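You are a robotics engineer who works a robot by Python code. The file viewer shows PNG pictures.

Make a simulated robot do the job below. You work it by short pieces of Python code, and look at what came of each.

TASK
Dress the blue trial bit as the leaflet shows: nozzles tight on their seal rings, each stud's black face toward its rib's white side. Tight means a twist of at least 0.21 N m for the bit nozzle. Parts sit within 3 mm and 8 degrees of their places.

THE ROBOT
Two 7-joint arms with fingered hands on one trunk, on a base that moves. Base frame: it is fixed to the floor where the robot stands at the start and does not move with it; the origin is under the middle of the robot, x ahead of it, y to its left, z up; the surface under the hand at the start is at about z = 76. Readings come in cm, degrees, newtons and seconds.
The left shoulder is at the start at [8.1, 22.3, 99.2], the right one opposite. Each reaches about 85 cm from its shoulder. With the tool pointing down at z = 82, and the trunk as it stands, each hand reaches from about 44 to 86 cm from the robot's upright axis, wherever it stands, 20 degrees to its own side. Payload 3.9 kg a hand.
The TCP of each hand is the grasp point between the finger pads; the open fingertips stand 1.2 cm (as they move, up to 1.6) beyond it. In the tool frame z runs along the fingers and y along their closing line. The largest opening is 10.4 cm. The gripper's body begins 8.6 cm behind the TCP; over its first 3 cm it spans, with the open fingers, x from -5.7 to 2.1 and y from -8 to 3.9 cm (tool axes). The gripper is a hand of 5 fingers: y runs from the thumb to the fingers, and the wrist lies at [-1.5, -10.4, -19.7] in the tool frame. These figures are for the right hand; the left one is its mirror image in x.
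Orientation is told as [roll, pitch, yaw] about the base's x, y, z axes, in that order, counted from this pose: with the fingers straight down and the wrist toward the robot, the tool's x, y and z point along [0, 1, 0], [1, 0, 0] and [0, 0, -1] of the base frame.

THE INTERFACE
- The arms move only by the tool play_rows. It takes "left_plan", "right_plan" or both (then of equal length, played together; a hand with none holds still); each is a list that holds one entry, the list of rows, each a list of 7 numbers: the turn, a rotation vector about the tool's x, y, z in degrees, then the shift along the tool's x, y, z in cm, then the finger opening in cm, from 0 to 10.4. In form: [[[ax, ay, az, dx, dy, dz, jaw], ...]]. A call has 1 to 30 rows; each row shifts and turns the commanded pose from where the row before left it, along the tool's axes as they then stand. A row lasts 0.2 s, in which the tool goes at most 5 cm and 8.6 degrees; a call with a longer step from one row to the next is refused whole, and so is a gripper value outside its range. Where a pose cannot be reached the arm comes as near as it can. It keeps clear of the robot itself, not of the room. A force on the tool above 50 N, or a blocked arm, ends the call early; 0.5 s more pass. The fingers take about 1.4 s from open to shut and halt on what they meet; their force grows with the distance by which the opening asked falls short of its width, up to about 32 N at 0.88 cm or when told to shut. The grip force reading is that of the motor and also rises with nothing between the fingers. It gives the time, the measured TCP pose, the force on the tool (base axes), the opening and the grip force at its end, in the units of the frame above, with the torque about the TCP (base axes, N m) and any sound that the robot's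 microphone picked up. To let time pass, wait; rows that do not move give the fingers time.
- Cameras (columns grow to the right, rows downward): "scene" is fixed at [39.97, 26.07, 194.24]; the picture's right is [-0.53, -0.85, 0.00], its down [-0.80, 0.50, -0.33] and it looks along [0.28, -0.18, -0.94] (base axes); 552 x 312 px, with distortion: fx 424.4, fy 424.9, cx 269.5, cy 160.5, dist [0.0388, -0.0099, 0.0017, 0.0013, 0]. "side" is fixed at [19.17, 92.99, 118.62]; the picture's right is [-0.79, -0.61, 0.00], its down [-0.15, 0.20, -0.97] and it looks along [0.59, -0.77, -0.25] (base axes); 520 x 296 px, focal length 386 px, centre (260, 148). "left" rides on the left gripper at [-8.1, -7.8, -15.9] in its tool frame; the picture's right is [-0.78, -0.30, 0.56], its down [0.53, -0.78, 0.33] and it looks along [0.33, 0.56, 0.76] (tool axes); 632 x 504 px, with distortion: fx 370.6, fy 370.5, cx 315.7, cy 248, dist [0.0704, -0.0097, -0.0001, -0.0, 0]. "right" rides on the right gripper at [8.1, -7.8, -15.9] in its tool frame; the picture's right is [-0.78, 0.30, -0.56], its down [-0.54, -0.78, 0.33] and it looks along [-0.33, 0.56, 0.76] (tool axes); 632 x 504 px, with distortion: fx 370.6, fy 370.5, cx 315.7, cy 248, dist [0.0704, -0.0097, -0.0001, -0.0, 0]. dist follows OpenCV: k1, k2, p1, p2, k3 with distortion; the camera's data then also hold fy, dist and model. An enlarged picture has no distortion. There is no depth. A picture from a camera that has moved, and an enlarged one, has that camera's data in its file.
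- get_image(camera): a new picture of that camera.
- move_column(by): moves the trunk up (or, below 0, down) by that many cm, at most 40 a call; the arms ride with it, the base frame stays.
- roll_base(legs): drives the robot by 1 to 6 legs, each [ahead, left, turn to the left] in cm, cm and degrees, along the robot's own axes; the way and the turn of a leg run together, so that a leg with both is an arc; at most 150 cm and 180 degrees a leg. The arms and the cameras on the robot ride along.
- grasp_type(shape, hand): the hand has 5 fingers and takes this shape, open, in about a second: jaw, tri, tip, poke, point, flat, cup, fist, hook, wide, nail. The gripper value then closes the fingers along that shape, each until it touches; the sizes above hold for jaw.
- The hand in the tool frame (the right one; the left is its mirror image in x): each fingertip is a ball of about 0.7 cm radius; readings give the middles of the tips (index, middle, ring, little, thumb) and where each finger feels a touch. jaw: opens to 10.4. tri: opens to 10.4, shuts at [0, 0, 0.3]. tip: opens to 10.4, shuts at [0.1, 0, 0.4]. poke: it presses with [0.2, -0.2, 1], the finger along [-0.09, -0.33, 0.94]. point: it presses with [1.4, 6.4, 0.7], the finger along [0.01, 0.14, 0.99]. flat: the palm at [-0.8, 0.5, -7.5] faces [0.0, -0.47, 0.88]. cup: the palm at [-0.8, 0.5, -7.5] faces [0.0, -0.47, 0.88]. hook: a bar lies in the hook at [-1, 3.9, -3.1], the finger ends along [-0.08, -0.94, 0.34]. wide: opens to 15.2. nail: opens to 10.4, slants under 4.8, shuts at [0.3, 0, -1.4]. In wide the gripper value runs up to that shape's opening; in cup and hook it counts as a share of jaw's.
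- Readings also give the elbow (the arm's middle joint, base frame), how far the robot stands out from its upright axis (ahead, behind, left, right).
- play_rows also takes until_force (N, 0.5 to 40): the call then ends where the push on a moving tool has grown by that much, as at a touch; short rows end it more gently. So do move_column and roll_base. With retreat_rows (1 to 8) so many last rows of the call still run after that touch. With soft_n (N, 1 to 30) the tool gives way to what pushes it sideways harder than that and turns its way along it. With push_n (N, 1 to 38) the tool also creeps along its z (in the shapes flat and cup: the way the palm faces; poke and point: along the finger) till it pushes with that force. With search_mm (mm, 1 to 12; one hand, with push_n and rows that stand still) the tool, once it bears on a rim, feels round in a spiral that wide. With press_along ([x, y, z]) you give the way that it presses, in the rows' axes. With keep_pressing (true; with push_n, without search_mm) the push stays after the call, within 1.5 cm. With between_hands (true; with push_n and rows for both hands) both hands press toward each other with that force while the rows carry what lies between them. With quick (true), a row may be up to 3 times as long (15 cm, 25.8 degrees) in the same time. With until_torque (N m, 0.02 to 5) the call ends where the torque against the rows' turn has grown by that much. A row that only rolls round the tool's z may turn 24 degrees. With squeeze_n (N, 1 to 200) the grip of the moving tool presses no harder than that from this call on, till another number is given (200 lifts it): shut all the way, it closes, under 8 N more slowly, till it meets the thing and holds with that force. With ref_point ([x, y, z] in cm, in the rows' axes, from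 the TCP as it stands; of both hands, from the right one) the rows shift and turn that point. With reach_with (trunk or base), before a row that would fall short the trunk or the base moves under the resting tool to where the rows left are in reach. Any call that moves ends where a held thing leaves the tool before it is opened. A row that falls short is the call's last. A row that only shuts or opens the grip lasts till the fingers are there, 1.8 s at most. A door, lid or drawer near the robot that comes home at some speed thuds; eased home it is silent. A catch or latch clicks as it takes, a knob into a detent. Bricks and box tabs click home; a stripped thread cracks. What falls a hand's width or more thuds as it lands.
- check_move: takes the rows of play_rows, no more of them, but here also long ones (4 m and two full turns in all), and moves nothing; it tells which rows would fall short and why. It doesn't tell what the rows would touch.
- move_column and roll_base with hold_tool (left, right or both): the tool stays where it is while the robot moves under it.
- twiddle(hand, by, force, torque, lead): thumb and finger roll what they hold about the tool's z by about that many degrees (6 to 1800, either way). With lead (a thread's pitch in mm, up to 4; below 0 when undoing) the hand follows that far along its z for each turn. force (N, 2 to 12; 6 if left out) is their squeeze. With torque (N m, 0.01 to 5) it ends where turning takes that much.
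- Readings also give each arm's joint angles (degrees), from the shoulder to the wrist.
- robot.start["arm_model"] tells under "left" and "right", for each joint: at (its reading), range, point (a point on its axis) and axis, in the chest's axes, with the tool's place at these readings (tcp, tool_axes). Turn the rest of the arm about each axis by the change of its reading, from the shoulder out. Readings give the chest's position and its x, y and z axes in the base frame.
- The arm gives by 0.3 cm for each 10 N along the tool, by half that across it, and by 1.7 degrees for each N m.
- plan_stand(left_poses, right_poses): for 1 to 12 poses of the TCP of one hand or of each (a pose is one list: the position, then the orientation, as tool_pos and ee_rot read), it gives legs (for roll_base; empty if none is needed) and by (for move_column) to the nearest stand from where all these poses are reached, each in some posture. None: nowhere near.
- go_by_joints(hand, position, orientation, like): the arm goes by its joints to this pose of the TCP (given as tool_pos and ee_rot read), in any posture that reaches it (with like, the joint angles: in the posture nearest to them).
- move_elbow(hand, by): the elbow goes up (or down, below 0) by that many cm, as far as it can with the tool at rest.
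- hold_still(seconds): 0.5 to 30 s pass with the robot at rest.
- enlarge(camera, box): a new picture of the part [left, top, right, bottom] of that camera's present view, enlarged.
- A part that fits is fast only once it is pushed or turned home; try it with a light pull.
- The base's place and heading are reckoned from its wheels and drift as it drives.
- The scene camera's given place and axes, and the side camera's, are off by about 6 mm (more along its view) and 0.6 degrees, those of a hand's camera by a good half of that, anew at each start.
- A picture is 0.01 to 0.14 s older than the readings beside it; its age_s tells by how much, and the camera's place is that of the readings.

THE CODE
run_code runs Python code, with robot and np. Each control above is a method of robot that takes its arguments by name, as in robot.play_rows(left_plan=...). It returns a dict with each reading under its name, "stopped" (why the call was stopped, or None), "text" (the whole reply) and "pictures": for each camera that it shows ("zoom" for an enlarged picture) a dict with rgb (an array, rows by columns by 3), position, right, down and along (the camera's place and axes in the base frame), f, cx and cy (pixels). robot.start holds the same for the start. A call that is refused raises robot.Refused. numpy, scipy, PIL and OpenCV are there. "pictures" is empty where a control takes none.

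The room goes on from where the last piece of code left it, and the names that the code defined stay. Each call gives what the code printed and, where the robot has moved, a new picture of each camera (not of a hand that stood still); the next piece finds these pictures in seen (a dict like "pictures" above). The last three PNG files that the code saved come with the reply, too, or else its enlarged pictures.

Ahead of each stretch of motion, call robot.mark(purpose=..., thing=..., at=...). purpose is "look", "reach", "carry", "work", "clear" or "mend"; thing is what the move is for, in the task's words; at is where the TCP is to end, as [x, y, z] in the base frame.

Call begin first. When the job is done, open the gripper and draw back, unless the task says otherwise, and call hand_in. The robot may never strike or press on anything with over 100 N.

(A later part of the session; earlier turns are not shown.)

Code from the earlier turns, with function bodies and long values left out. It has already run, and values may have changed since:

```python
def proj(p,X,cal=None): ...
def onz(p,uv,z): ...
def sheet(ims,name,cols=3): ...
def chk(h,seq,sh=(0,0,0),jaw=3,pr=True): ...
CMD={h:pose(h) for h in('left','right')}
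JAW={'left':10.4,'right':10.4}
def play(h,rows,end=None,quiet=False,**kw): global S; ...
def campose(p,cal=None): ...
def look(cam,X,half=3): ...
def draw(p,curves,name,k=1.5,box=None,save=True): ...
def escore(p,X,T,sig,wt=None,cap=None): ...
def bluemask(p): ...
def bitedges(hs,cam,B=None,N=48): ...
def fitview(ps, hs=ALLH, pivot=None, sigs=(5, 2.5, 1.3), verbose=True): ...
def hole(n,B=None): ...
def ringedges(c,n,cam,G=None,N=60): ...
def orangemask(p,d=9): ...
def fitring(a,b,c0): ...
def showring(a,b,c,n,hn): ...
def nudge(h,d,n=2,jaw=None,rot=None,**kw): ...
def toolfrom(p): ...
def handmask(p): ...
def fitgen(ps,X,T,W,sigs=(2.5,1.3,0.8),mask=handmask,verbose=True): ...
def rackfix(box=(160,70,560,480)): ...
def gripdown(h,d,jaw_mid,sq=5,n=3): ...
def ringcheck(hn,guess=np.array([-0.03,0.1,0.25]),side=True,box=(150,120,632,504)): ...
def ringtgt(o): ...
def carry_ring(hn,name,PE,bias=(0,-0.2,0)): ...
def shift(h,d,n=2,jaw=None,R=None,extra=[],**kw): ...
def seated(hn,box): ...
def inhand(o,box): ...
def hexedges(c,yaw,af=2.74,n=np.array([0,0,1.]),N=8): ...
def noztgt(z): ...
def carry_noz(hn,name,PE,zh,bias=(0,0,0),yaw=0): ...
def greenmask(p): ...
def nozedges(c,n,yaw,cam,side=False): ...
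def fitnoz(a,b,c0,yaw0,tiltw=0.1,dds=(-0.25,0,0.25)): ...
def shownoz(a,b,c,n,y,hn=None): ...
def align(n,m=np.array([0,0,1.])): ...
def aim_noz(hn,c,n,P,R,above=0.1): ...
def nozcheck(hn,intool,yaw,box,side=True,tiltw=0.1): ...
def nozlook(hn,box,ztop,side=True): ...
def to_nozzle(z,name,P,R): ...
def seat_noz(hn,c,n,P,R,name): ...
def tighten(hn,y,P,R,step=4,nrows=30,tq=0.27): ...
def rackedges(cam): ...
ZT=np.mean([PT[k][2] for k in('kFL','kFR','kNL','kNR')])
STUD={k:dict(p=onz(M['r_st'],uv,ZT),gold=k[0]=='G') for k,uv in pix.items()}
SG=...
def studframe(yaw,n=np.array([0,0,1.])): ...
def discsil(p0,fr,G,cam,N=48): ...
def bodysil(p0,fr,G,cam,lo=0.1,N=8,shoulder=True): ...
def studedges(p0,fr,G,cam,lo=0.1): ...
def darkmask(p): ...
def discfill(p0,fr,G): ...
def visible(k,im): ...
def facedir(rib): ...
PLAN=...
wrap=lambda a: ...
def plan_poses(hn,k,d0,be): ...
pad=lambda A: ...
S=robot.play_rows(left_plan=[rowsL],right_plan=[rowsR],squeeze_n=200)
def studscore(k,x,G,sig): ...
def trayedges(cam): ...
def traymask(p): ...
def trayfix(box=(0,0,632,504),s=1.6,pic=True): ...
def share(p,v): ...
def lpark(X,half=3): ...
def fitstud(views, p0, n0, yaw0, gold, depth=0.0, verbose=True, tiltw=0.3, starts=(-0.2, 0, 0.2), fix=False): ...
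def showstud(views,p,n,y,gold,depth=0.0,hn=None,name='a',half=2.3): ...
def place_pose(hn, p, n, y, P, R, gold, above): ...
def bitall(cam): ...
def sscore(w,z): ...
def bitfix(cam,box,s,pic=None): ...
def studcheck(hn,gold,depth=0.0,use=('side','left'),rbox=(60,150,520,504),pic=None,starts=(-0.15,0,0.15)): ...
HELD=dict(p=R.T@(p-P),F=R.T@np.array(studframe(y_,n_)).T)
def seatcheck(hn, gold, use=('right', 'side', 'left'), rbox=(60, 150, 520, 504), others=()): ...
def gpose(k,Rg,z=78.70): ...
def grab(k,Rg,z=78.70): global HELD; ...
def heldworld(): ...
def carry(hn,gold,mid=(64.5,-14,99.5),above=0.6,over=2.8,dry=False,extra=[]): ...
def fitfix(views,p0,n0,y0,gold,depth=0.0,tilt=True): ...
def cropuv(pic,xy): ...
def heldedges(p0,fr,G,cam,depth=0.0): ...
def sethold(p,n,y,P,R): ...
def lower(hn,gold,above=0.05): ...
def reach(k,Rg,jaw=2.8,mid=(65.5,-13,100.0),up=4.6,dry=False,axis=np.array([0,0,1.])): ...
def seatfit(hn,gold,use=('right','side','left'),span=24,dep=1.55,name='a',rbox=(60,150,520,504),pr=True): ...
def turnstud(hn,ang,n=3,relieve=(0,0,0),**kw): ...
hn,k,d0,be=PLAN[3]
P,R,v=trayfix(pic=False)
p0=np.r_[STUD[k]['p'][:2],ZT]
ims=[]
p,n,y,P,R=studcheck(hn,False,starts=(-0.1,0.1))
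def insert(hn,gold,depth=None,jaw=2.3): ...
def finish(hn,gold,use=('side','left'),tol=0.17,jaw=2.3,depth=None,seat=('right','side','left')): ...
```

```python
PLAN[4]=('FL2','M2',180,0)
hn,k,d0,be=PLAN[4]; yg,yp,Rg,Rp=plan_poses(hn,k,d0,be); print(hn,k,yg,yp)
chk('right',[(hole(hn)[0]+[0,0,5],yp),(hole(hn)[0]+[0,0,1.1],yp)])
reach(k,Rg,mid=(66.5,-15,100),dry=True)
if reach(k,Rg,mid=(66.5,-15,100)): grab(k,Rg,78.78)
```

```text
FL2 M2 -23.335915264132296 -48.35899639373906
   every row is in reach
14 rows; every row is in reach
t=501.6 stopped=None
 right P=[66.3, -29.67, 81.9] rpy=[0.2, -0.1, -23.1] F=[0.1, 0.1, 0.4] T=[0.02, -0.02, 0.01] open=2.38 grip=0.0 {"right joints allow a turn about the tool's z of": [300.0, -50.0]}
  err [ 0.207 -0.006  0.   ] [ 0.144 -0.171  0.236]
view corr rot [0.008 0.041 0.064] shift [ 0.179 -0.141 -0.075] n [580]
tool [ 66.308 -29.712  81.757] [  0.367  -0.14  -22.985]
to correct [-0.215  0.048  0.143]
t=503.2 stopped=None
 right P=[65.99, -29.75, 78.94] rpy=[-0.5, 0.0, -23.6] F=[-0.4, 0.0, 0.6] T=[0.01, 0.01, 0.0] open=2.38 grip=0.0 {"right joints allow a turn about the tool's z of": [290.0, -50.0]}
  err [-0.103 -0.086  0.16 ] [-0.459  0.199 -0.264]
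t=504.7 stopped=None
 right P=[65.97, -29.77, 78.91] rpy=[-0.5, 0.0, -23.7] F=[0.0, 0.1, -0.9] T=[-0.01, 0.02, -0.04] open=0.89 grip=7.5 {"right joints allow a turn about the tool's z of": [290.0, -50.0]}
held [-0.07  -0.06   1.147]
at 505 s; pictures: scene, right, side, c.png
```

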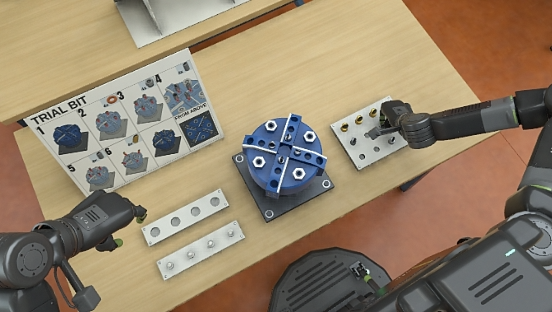

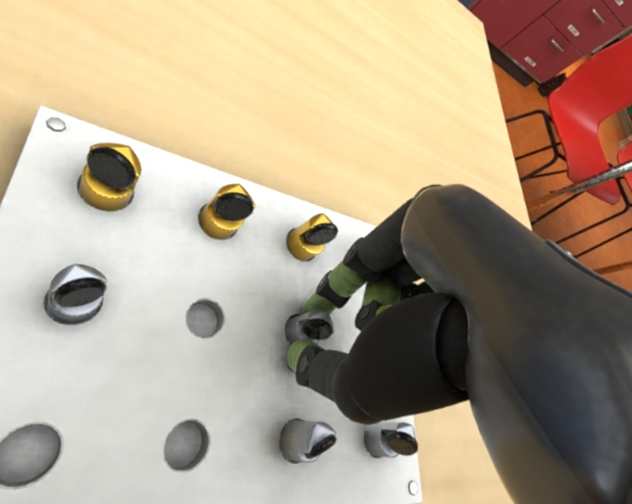

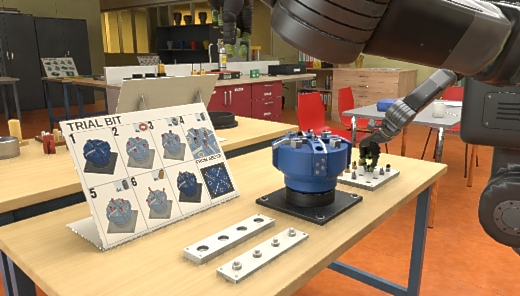

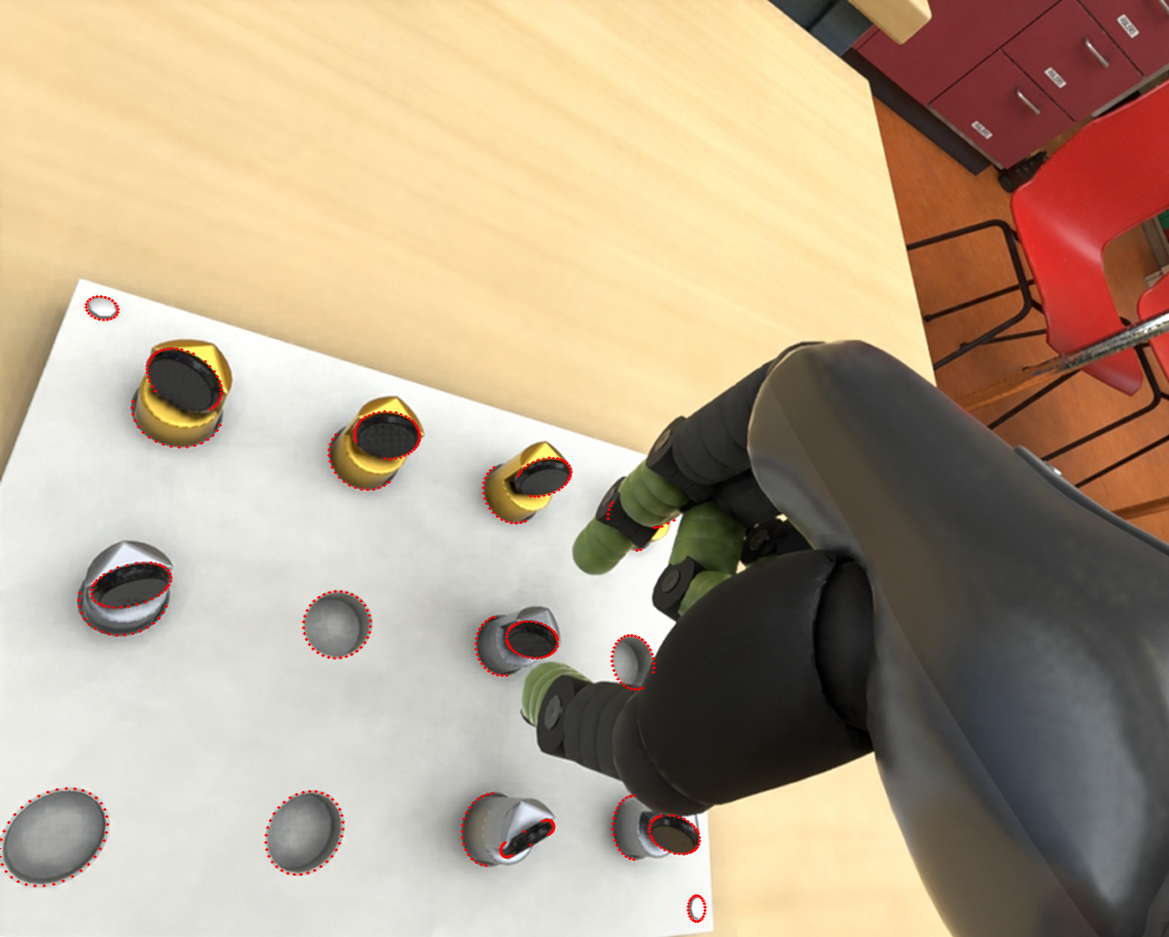

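```python
HELD['p'][:2]=[0.05,-0.04]
carry(hn,False,mid=(69,-14,100),over=3.0,dry=True)
carry(hn,False,mid=(69,-14,100),over=3.0)
p,n,y,P,R=studcheck(hn,False,starts=(-0.1,0.1))
```

```text
17 rows; every row is in reach
t=509.4 stopped=None
 right P=[74.46, 6.65, 97.62] rpy=[-0.5, 0.1, -48.3] F=[0.0, -0.4, -0.1] T=[0.01, 0.0, 0.01] open=0.75 grip=8.0 {"right joints allow a turn about the tool's z of": [70.0, -100.0]}
  err [0.015 0.086 0.075] [-0.258  0.44   0.059]
view corr rot [ 0.005  0.041 -0.131] shift [ 0.207  0.119 -0.07 ] n [550]
view corr rot [-0.298 -0.234 -0.024] shift [ 0.115 -0.094 -0.107] n [810]
   [74.553  6.626 96.32 ] [-0.019  0.039  0.999] 128.8 -1471.9
   [74.553  6.626 96.321] [-0.02   0.038  0.999] 128.7 -1475.3
tool [74.573  6.58  97.457] [ -0.365   0.042 -48.462] | tip lateral [ 0.113 -0.031  0.   ] height 0.52 tilt [-2.16  -1.125  0.   ] yaw err -3.0 | in tool [ 0.022 -0.047  1.136] [ 0.004 -0.042 -0.999]
at 509 s; pictures: scene, right, side, a.png
```

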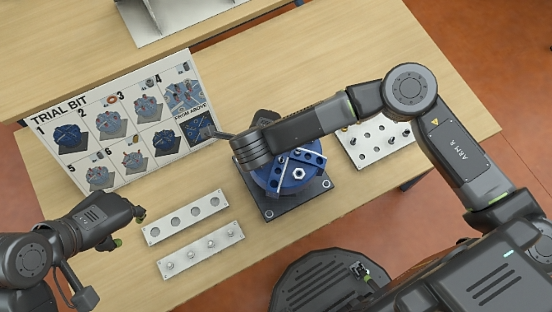

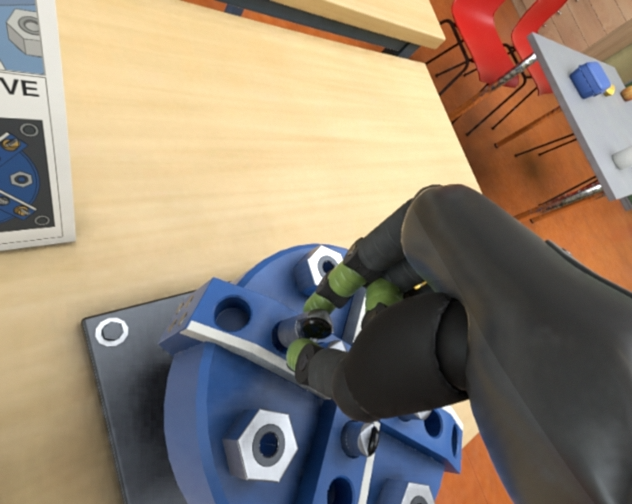

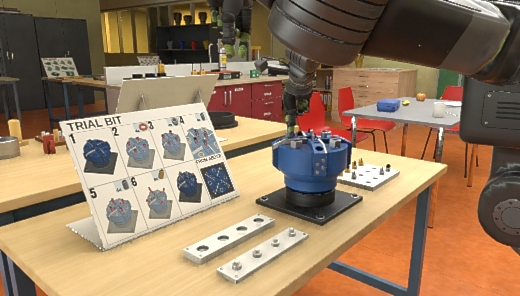

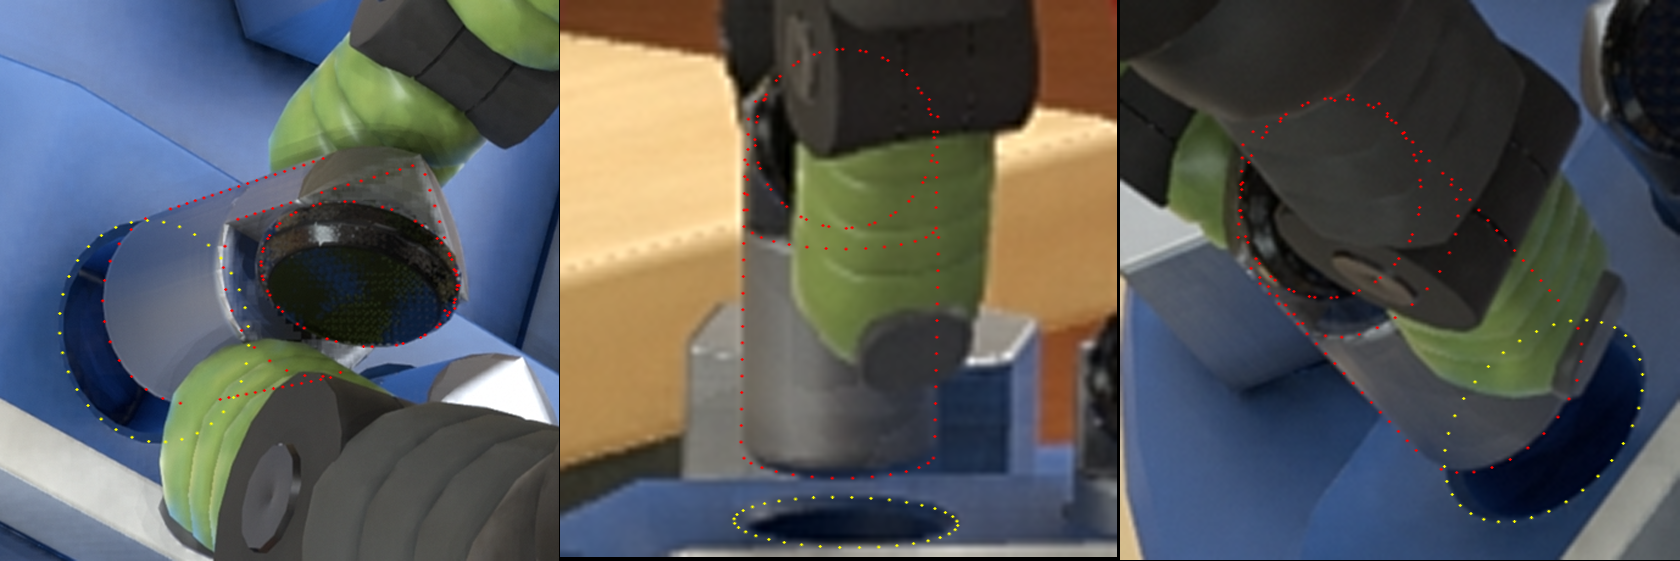

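```python
sethold(p,n,y,P,R); finish(hn,False)
```

```text
t=510.3 stopped=None
 right P=[74.43, 6.56, 97.25] rpy=[0.1, 2.5, -45.3] F=[0.7, -0.8, -0.7] T=[0.0, -0.04, 0.02] open=0.75 grip=8.1 {"right joints allow a turn about the tool's z of": [80.0, -100.0]}
  err [-0.073  0.019  0.268] [-0.021  0.157  0.195]
view corr rot [-0.034 -0.094 -0.005] shift [ 0.13  -0.023  0.094] n [464]
view corr rot [-0.24  -0.217 -0.021] shift [ 0.113 -0.127 -0.048] n [803]
   [74.505  6.645 95.955] [-0.002  0.003  1.   ] 131.4 -1385.5
   [74.506  6.644 95.956] [-0.002  0.005  1.   ] 131.6 -1384.0
tool [74.546  6.55  97.078] [  0.229   2.274 -45.454] | tip lateral [0.051 0.015 0.   ] height 0.16 tilt [-0.156 -0.12   0.   ] yaw err -0.2 | in tool [ 0.033 -0.052  1.126] [ 0.004 -0.043 -0.999]
t=512.3 stopped=None
 right P=[74.36, 6.55, 96.15] rpy=[0.2, 2.4, -45.5] F=[0.1, -2.0, 0.5] T=[-0.04, -0.02, 0.01] open=0.73 grip=8.3 {"right joints allow a turn about the tool's z of": [80.0, -100.0]}
t=514.0 stopped=None
 right P=[74.31, 6.66, 96.09] rpy=[0.1, 2.4, -45.4] F=[-0.1, 0.9, 0.1] T=[-0.03, 0.01, 0.0] open=2.34 grip=0.1 {"right joints allow a turn about the tool's z of": [80.0, -100.0]}
view corr rot [-0.063 -0.061 -0.005] shift [ 0.062  0.07  -0.045] n [458]
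view corr rot [-0.202 -0.103 -0.038] shift [ 0.16  -0.053  0.039] n [701]
FL2 yaw err 5.0 per view [(np.float64(5.0), 449, 76), (np.float64(-3.0), 418, 21), (np.float64(15.0), 266, 9)] shifts [0.03, 0.02, 0.02]
at 514 s; pictures: scene, right, side, a.png, b.png
```

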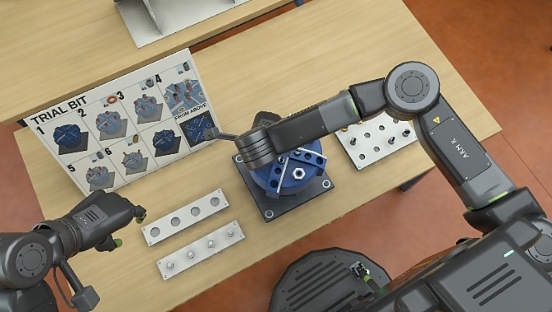

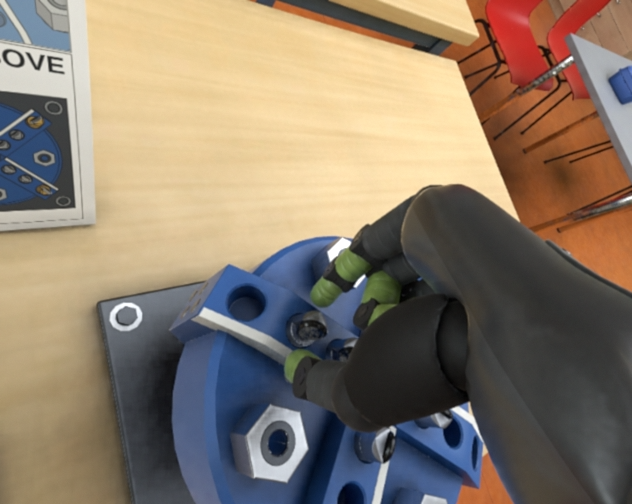

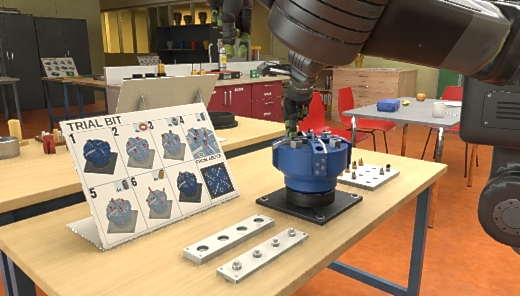

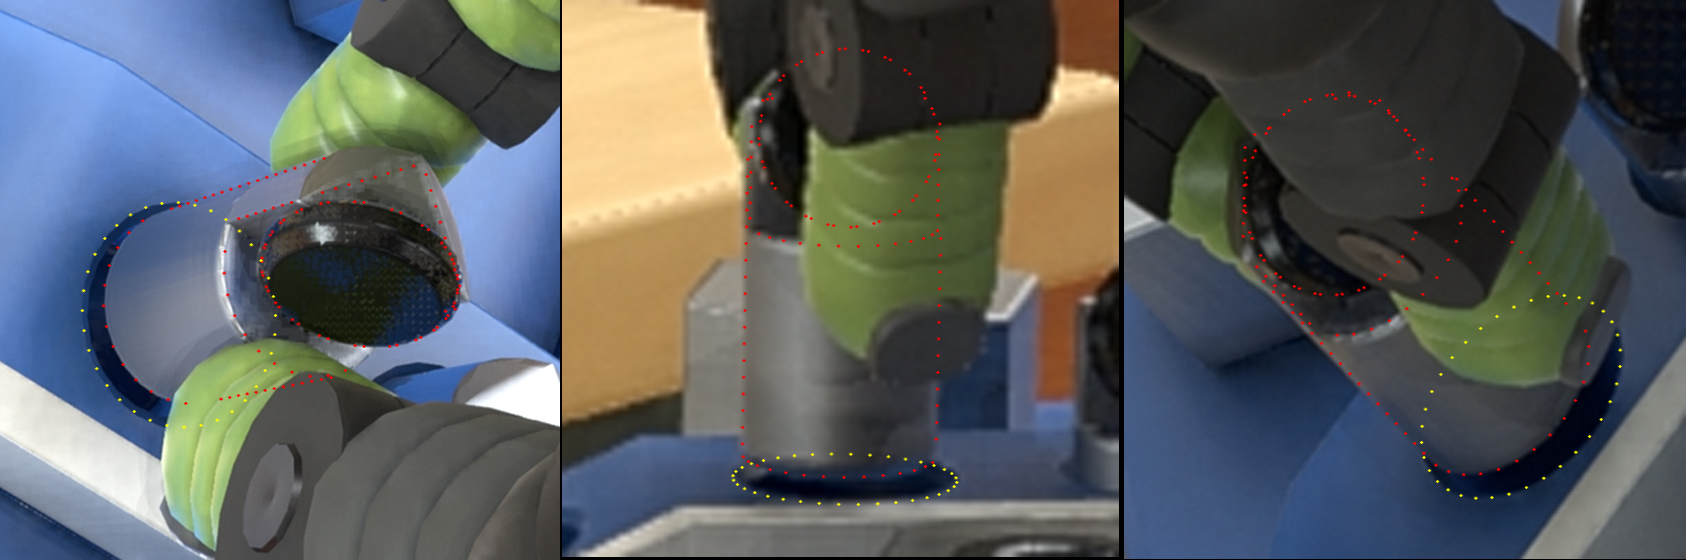

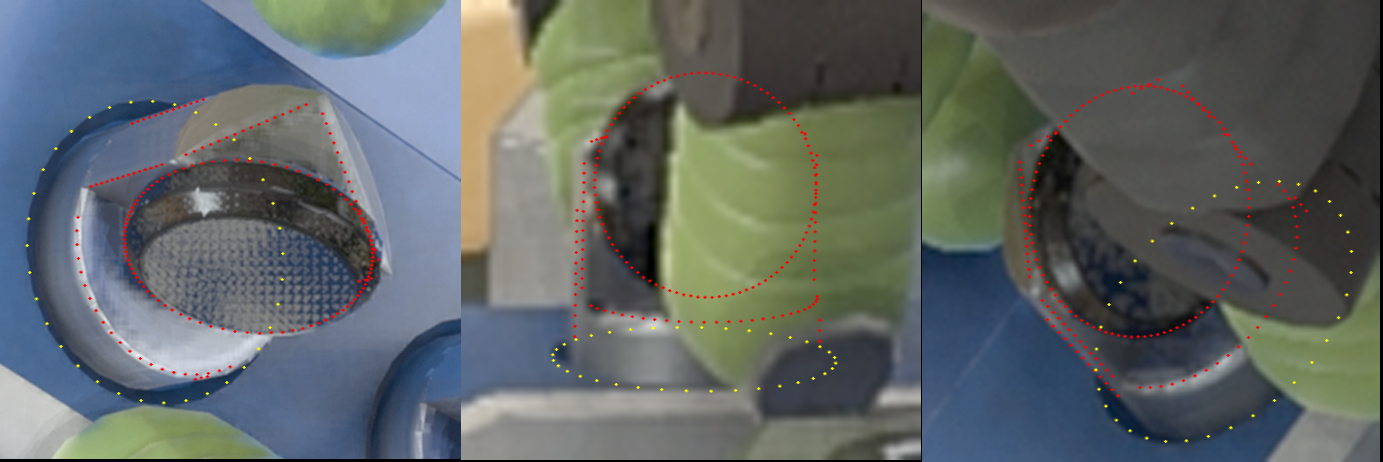

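```python
c_,ax,*_=hole(hn); v=bitfix('right',(60,150,520,504),2,'c'); vr=share(look('right',c_+ax*1.0,2.0),v)
p0=c_+ax*(-1.55+0.8); u=proj(vr,p0+ax*1.8); h=1.3*vr['f']/np.linalg.norm(campose(vr)[1]-p0)
pic2=dict(vr); pic2['rgb']=(255*(vr['rgb']/255.)**0.7).astype(np.uint8)
draw(pic2,[],'a',450/h,box=[u[0]-h,u[1]-h,u[0]+h,u[1]+h]); print(u,h)
```

```text
view corr rot [ 0.037 -0.003 -0.045] shift [ 0.067  0.074 -0.035] n [423]
[330.812 256.587] 140.22603803681298
at 514 s; pictures: c.png, a.png
```

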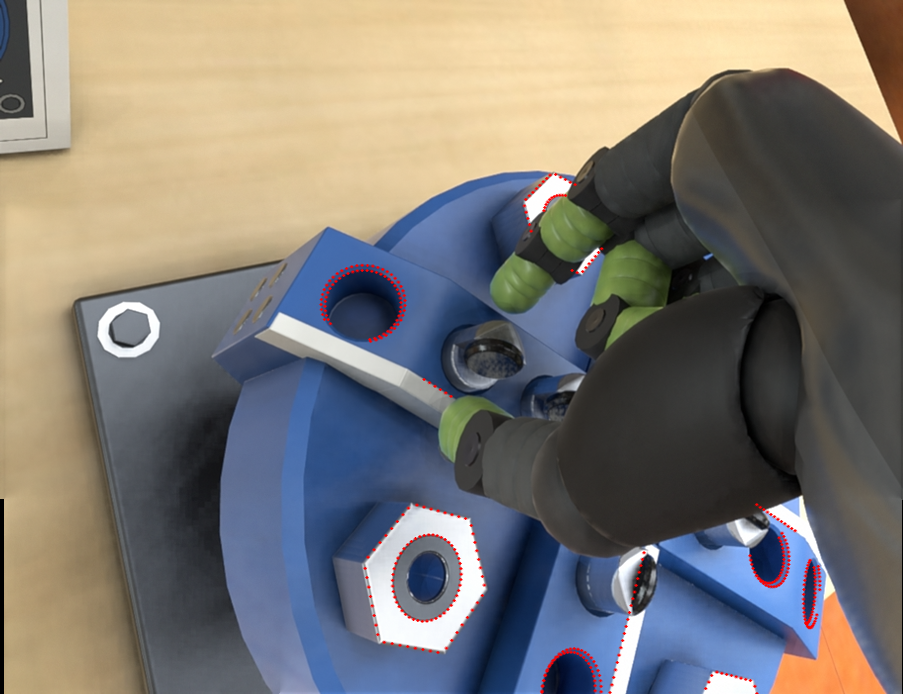

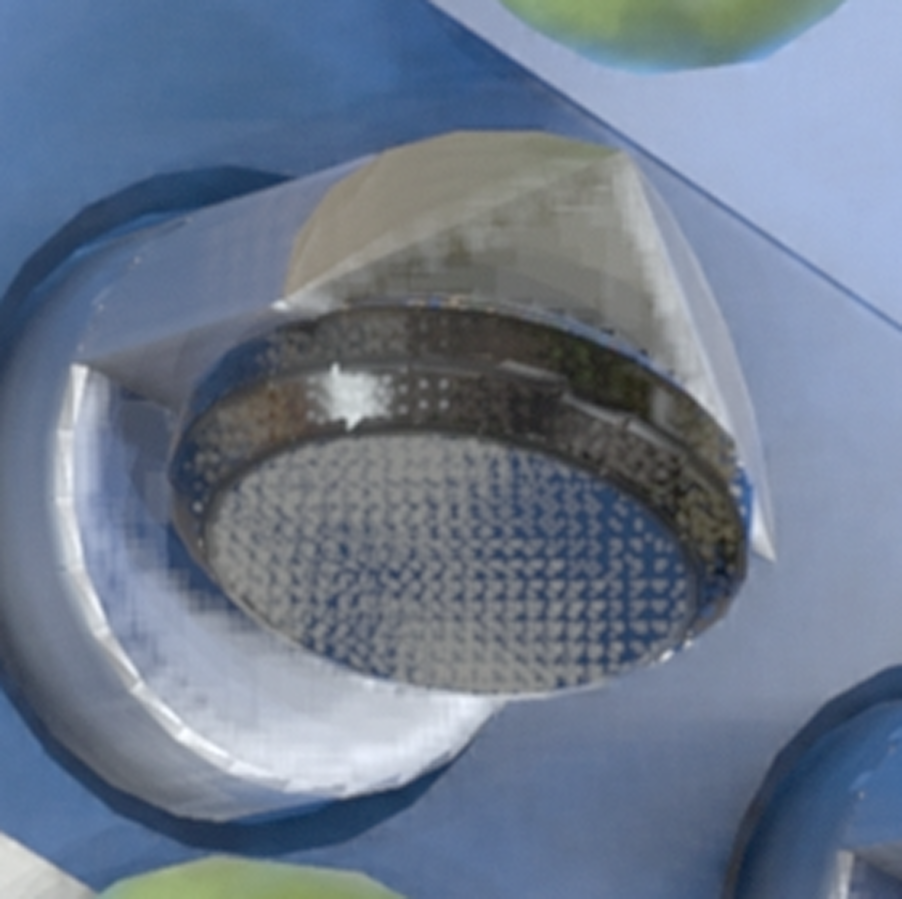

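```python
A=np.array([[275,305],[775,562],[625,150]])*h/450+u-h
for zz in(2.15,2.2,2.25,2.3):
    Q=[onz(vr,a,p0[2]+zz) for a in A]; d=Q[1]-Q[0]; m=(Q[0]+Q[1])/2; e=m-Q[2]
    print(zz,'chord yaw',round(np.degrees(np.arctan2(d[1],d[0]))%360-90,1),'len',round(np.linalg.norm(d),3),'apex yaw',round(np.degrees(np.arctan2(e[1],e[0])),1),round(np.linalg.norm(e),3),'mid',m-c_)
```

```text
2.15 chord yaw 137.9 len 1.618 apex yaw 135.3 0.832 mid [-0.017 -0.015  1.4  ]
2.2 chord yaw 137.9 len 1.613 apex yaw 135.3 0.829 mid [-0.014  0.019  1.45 ]
2.25 chord yaw 137.9 len 1.608 apex yaw 135.3 0.826 mid [-0.01   0.052  1.5  ]
2.3 chord yaw 137.9 len 1.602 apex yaw 135.3 0.824 mid [-0.006  0.086  1.55 ]
at 514 s; pictures: none, as the robot has not moved
```

```python
def repinch(hn,gold,ang,off=(-0.05,-0.25),zt=1.17,sq=5):
    P,R=CMD['right']; c_,ax,*_=hole(hn); Pt=c_+ax*zt-R@np.array([off[0],off[1],0]); Pt+=ax*(zt-(Pt-c_)@ax); print('shift',Pt-P)
    robot.mark(purpose='mend',thing=('gold' if gold else 'grey')+' stud',at=[float(x) for x in Pt])
    play('right',[[0,0,0,*map(float,R.T@(Pt-P)),JAW['right']],[0,0,0,0,0,0,0],[0,0,0,0,0,0,0]],squeeze_n=sq); CMD['right']=(Pt,R)
    F=np.array(S['right_force']); Fl=F-ax*(F@ax)
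    turnstud(hn,ang,n=2,relieve=Fl*0.03*(np.linalg.norm(Fl)>1))
def letgo(hn,gold,jaw=2.3):
    o=S['right_opening']; robot.mark(purpose='clear',thing=('gold' if gold else 'grey')+' stud',at=[float(x) for x in CMD['right'][0]+hole(hn)[1]*4.5])
    play('right',[[0,0,0,0,0,0,float(j)] for j in(o+0.35,o+0.7,jaw)])
CMD['right']=toolfrom(v)
repinch(hn,False,-5)
e,_=seatfit(hn,False,use=('right',))
```

```text
shift [ 0.145 -0.166  0.157]
t=515.7 stopped=None
 right P=[74.43, 6.51, 96.23] rpy=[0.1, 2.4, -45.4] F=[0.6, -1.0, 1.3] T=[-0.03, 0.01, -0.02] open=0.36 grip=5.3 {"right joints allow a turn about the tool's z of": [80.0, -100.0]}
t=516.6 stopped=None
 right P=[74.48, 6.5, 96.23] rpy=[-0.1, 2.4, -50.5] F=[-0.5, 0.7, 1.0] T=[-0.01, -0.04, 0.06] open=0.35 grip=4.9 {"right joints allow a turn about the tool's z of": [70.0, -110.0]}
view corr rot [-0.146  0.041  0.009] shift [ 0.128  0.014 -0.002] n [458]
FL2 yaw err 5.0 per view [(np.float64(5.0), 404, 60)] shifts [0.05]
at 517 s; pictures: scene, right, side, a.png
```

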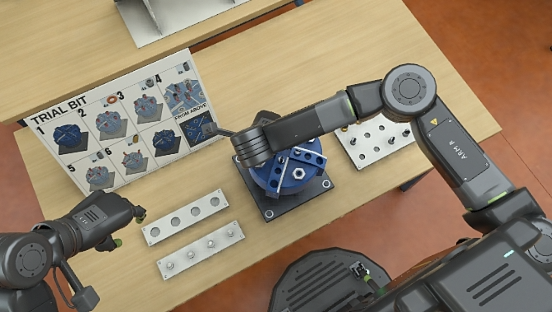

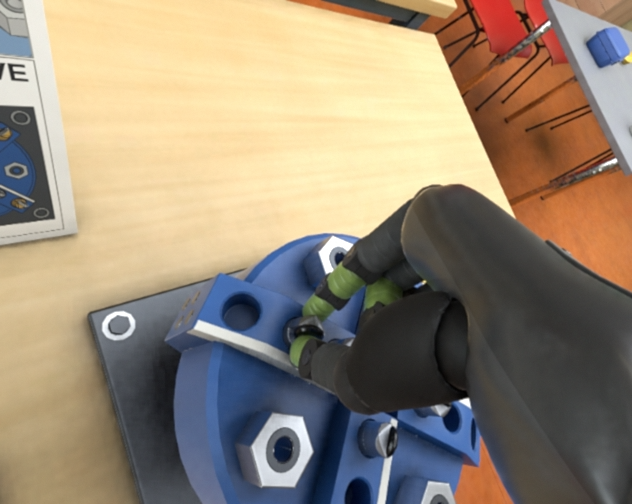

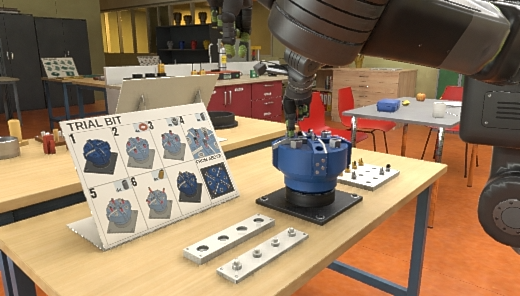

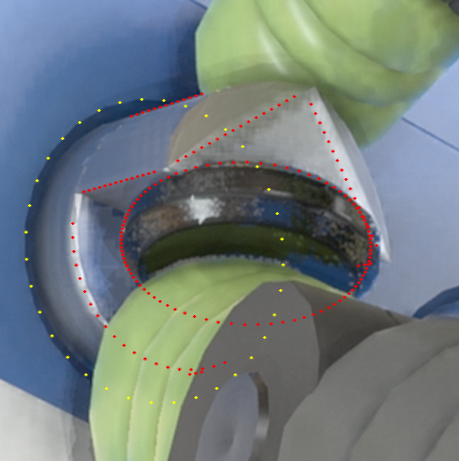

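```python
turnstud(hn,-6,n=2,squeeze_n=6)
e,_=seatfit(hn,False,use=('right',))
```

```text
t=517.5 stopped=None
 right P=[74.57, 6.41, 96.14] rpy=[0.5, 2.2, -56.4] F=[-0.9, 1.2, 0.9] T=[-0.01, -0.02, 0.02] open=0.12 grip=5.7 {"right joints allow a turn about the tool's z of": [70.0, -110.0]}
view corr rot [-0.077 -0.022 -0.011] shift [ 0.128 -0.078  0.059] n [451]
FL2 yaw err 2.0 per view [(np.float64(2.0), 399, 62)] shifts [0.06]
at 518 s; pictures: scene, right, side, a.png
```

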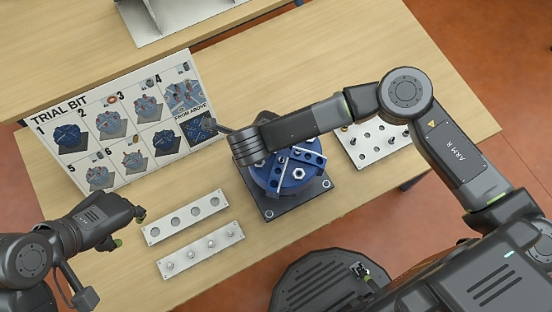

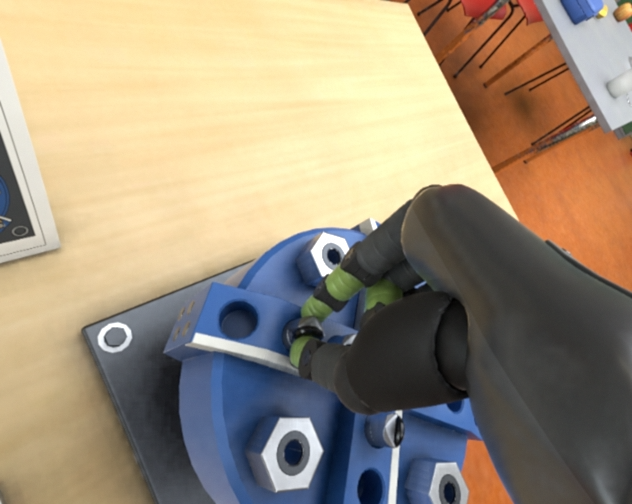

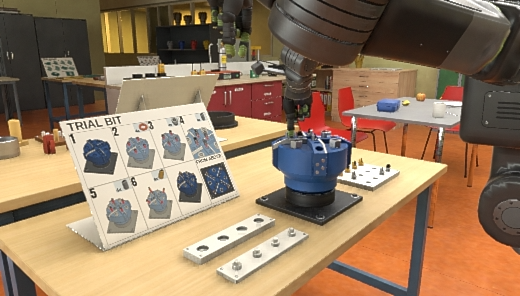

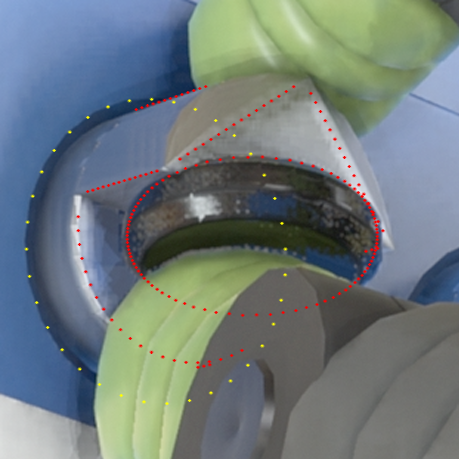

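```python
letgo(hn,False)
e,_=seatfit(hn,False,use=('right','side'))
```

```text
t=519.4 stopped=None
 right P=[74.52, 6.34, 96.3] rpy=[0.4, 2.2, -56.4] F=[0.6, 0.0, -0.2] T=[0.0, -0.03, 0.02] open=2.54 grip=0.0 {"right joints allow a turn about the tool's z of": [70.0, -110.0]}
view corr rot [-0.026 -0.003 -0.097] shift [ 0.241 -0.085  0.05 ] n [409]
FL2 yaw err 1.0 per view [(np.float64(1.0), 421, 81), (np.float64(21.0), 498, 33)] shifts [0.04, 0.05]
at 519 s; pictures: scene, right, side, a.png
```

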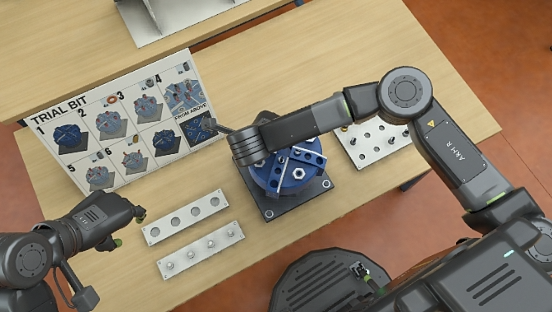

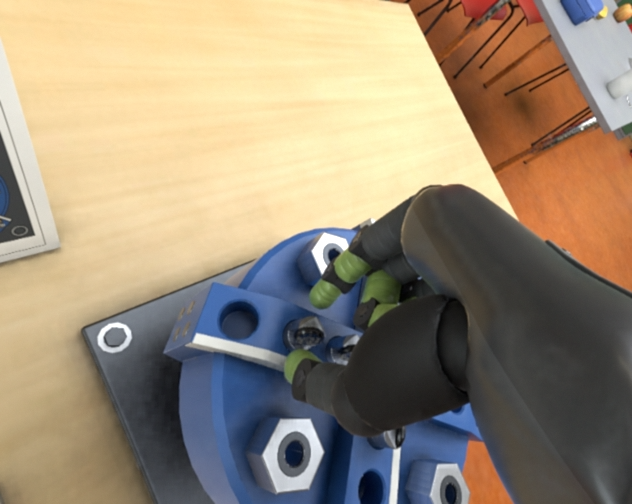

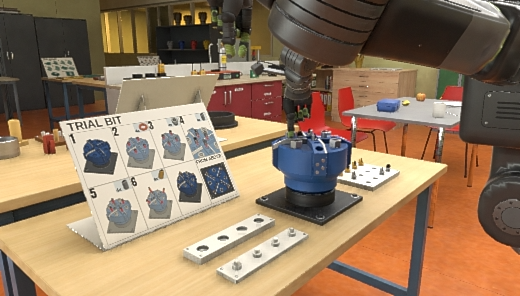

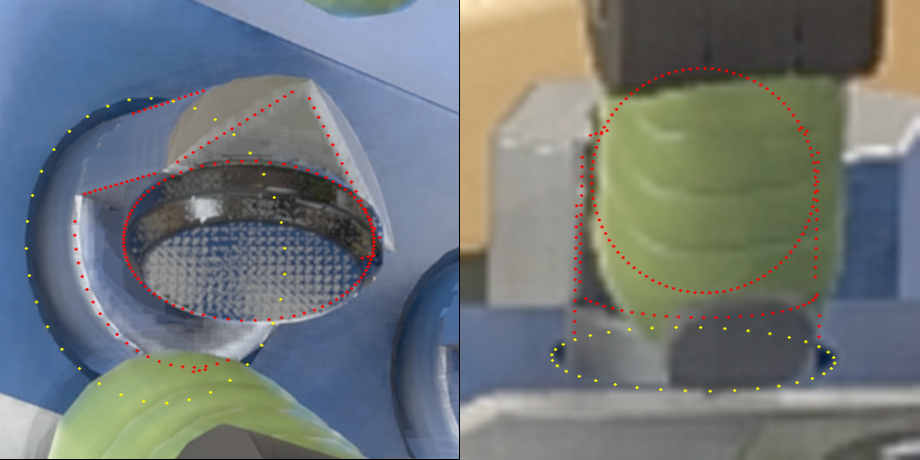

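```python
PLAN[5]=('NL2','M0',180,10)
hn,k,d0,be=PLAN[5]; yg,yp,Rg,Rp=plan_poses(hn,k,d0,be); print(hn,k,yg,yp)
chk('right',[(hole(hn)[0]+[0,0,5],yp),(hole(hn)[0]+[0,0,1.1],yp)])
reach(k,Rg,mid=(68,-14.5,100),dry=True)
if reach(k,Rg,mid=(68,-14.5,100)): grab(k,Rg,78.72)
```

```text
NL2 M0 9.776703256065105 31.641003606260938
   every row is in reach
16 rows; every row is in reach
t=523.4 stopped=None
 right P=[66.57, -19.86, 82.23] rpy=[0.1, 0.3, 9.7] F=[0.1, 0.2, -0.2] T=[-0.04, -0.01, 0.01] open=2.57 grip=0.1 {"right joints allow a turn about the tool's z of": [320.0, -30.0]}
  err [-0.059 -0.19   0.33 ] [ 0.048  0.313 -0.077]
view corr rot [-0.04   0.016  0.013] shift [ 0.028 -0.083 -0.088] n [342]
tool [ 66.485 -19.913  82.074] [0.237 0.389 9.612]
to correct [ 0.143  0.244 -0.174]
t=525.2 stopped=None
 right P=[66.65, -19.44, 78.79] rpy=[-0.2, 0.3, 9.6] F=[0.6, 0.2, -0.3] T=[0.0, -0.02, 0.0] open=2.62 grip=0.0 {"right joints allow a turn about the tool's z of": [320.0, -30.0]}
  err [0.021 0.23  0.07 ] [-0.248  0.262 -0.176]
t=527.0 stopped=None
 right P=[66.65, -19.48, 78.78] rpy=[-0.2, 0.3, 9.5] F=[-0.3, -0.3, -0.7] T=[0.02, -0.03, 0.01] open=1.2 grip=8.2 {"right joints allow a turn about the tool's z of": [320.0, -30.0]}
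held [-0.07  -0.06   1.087]
at 527 s; pictures: scene, right, side, c.png
```

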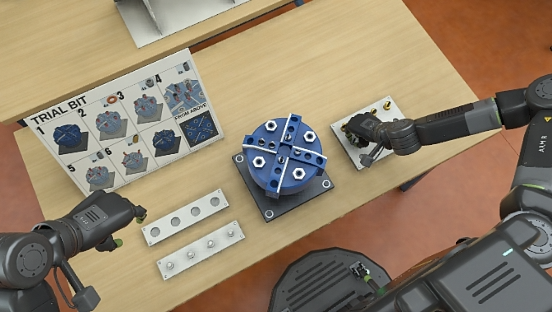

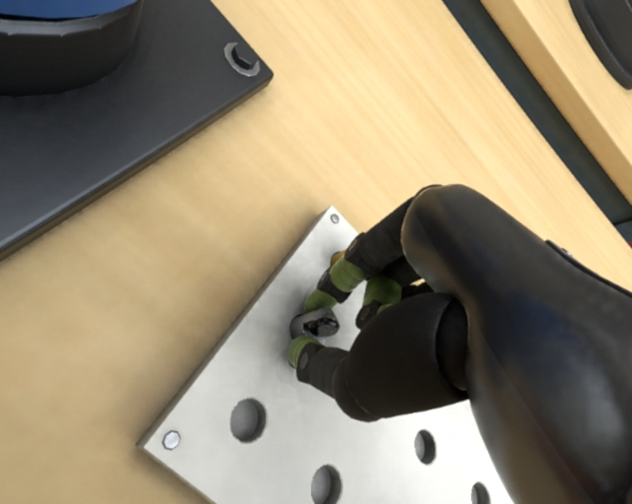

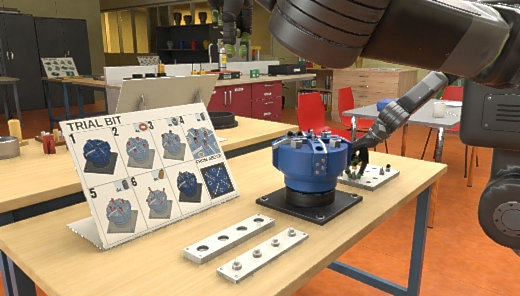

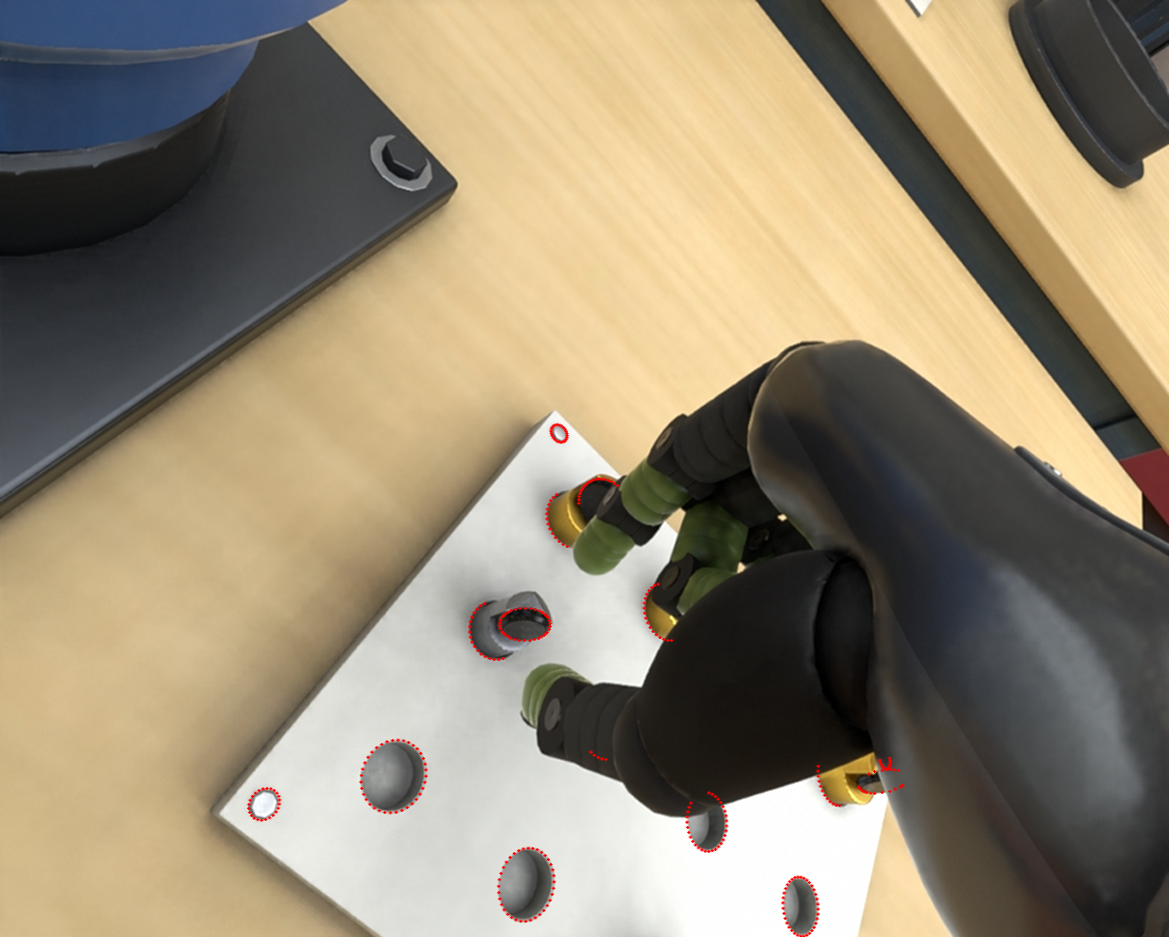

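```python
def gripcheck(k):
    P,R,v=trayfix(pic=False); gold=STUD[k]['gold']
    p0=np.r_[STUD[k]['p'][:2],ZT]; print('in tool',R.T@(p0-P),'tips',S['right_fingertips'][0],S['right_fingertips'][4])
    ims=[]
    for pic in (share(look('right',p0+[0,0,1],2.6),v),look('side',p0+[0,0,1])):
        cam=campose(pic)[1]; X,T,W=heldedges(p0,studframe(STUD[k]['yaw']),SG[gold],cam,0.8); u=proj(pic,p0+[0,0,1.2]); h=(2.5 if len(ims)==0 else 6)*pic['f']/np.linalg.norm(cam-p0)
        ims.append(draw(pic,[(X[W>0][::2],(255,0,0))],'x',280/h,box=[u[0]-h,u[1]-h,u[0]+h,u[1]+h],save=False))
    sheet(ims,'a',2); HELD['p']=R.T@(p0-P); HELD['F']=R.T@np.array(studframe(STUD[k]['yaw'])).T
gripcheck(k)
```

```text
view corr rot [0.018 0.026 0.084] shift [ 0.011 -0.106 -0.017] n [198]
tool [ 66.501 -19.487  78.715] [-0.061  0.175  9.66 ]
in tool [-0.3    0.099  1.081] tips [0.04, 1.18, 0.44] [-0.05, -1.27, 0.24]
at 527 s; pictures: a.png
```

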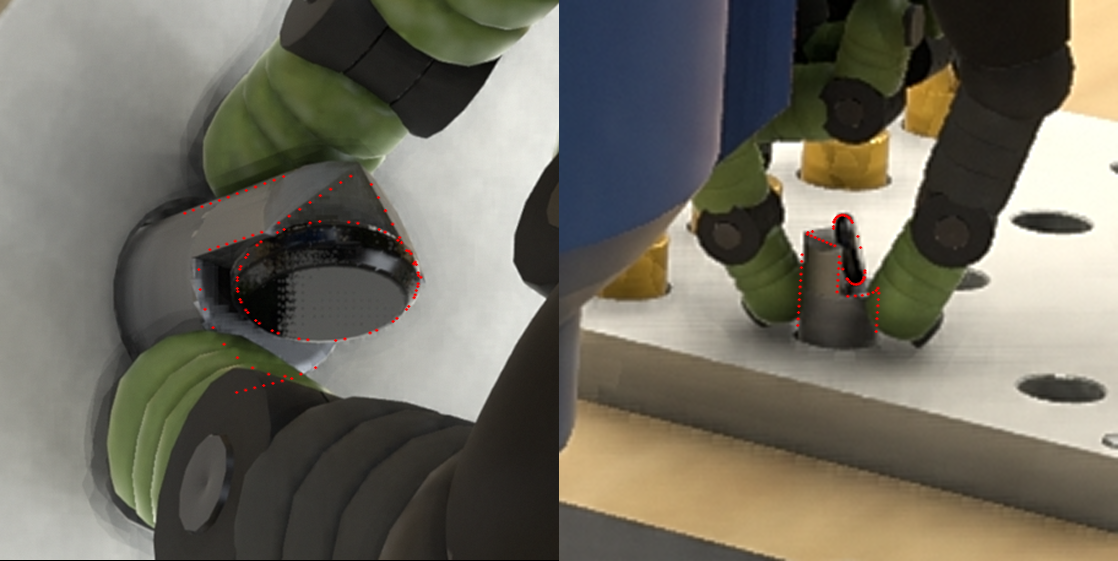

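```python
robot.mark(purpose='reach',thing='grey stud',at=[float(x) for x in CMD['right'][0]+CMD['right'][1]@[-0.3,0.1,0]])
play('right',[[0,0,0,0,0,0,1.9],[0,0,0,-0.29,0.1,0,1.9]])
play('right',[[0,0,0,0,0,0,0]]*2,squeeze_n=8)
gripcheck(k)
```

```text
t=528.5 stopped=None
 right P=[66.48, -19.82, 78.87] rpy=[-0.2, 0.3, 9.5] F=[0.4, -0.1, 0.7] T=[0.0, -0.01, 0.0] open=1.84 grip=0.1 {"right joints allow a turn about the tool's z of": [360.0, -30.0]}
t=530.0 stopped=None
 right P=[66.51, -19.8, 78.86] rpy=[-0.2, 0.3, 9.5] F=[0.7, -0.1, -0.2] T=[-0.02, 0.01, 0.01] open=1.07 grip=3.1 {"right joints allow a turn about the tool's z of": [360.0, -30.0]}
view corr rot [-0.017  0.001  0.064] shift [-0.084 -0.136 -0.028] n [224]
tool [ 66.57  -19.826  78.737] [-0.17   0.194  9.649]
in tool [0.048 0.088 1.103] tips [0.12, 1.18, 0.45] [-0.05, -1.38, 0.35]
at 530 s; pictures: scene, right, side, a.png
```

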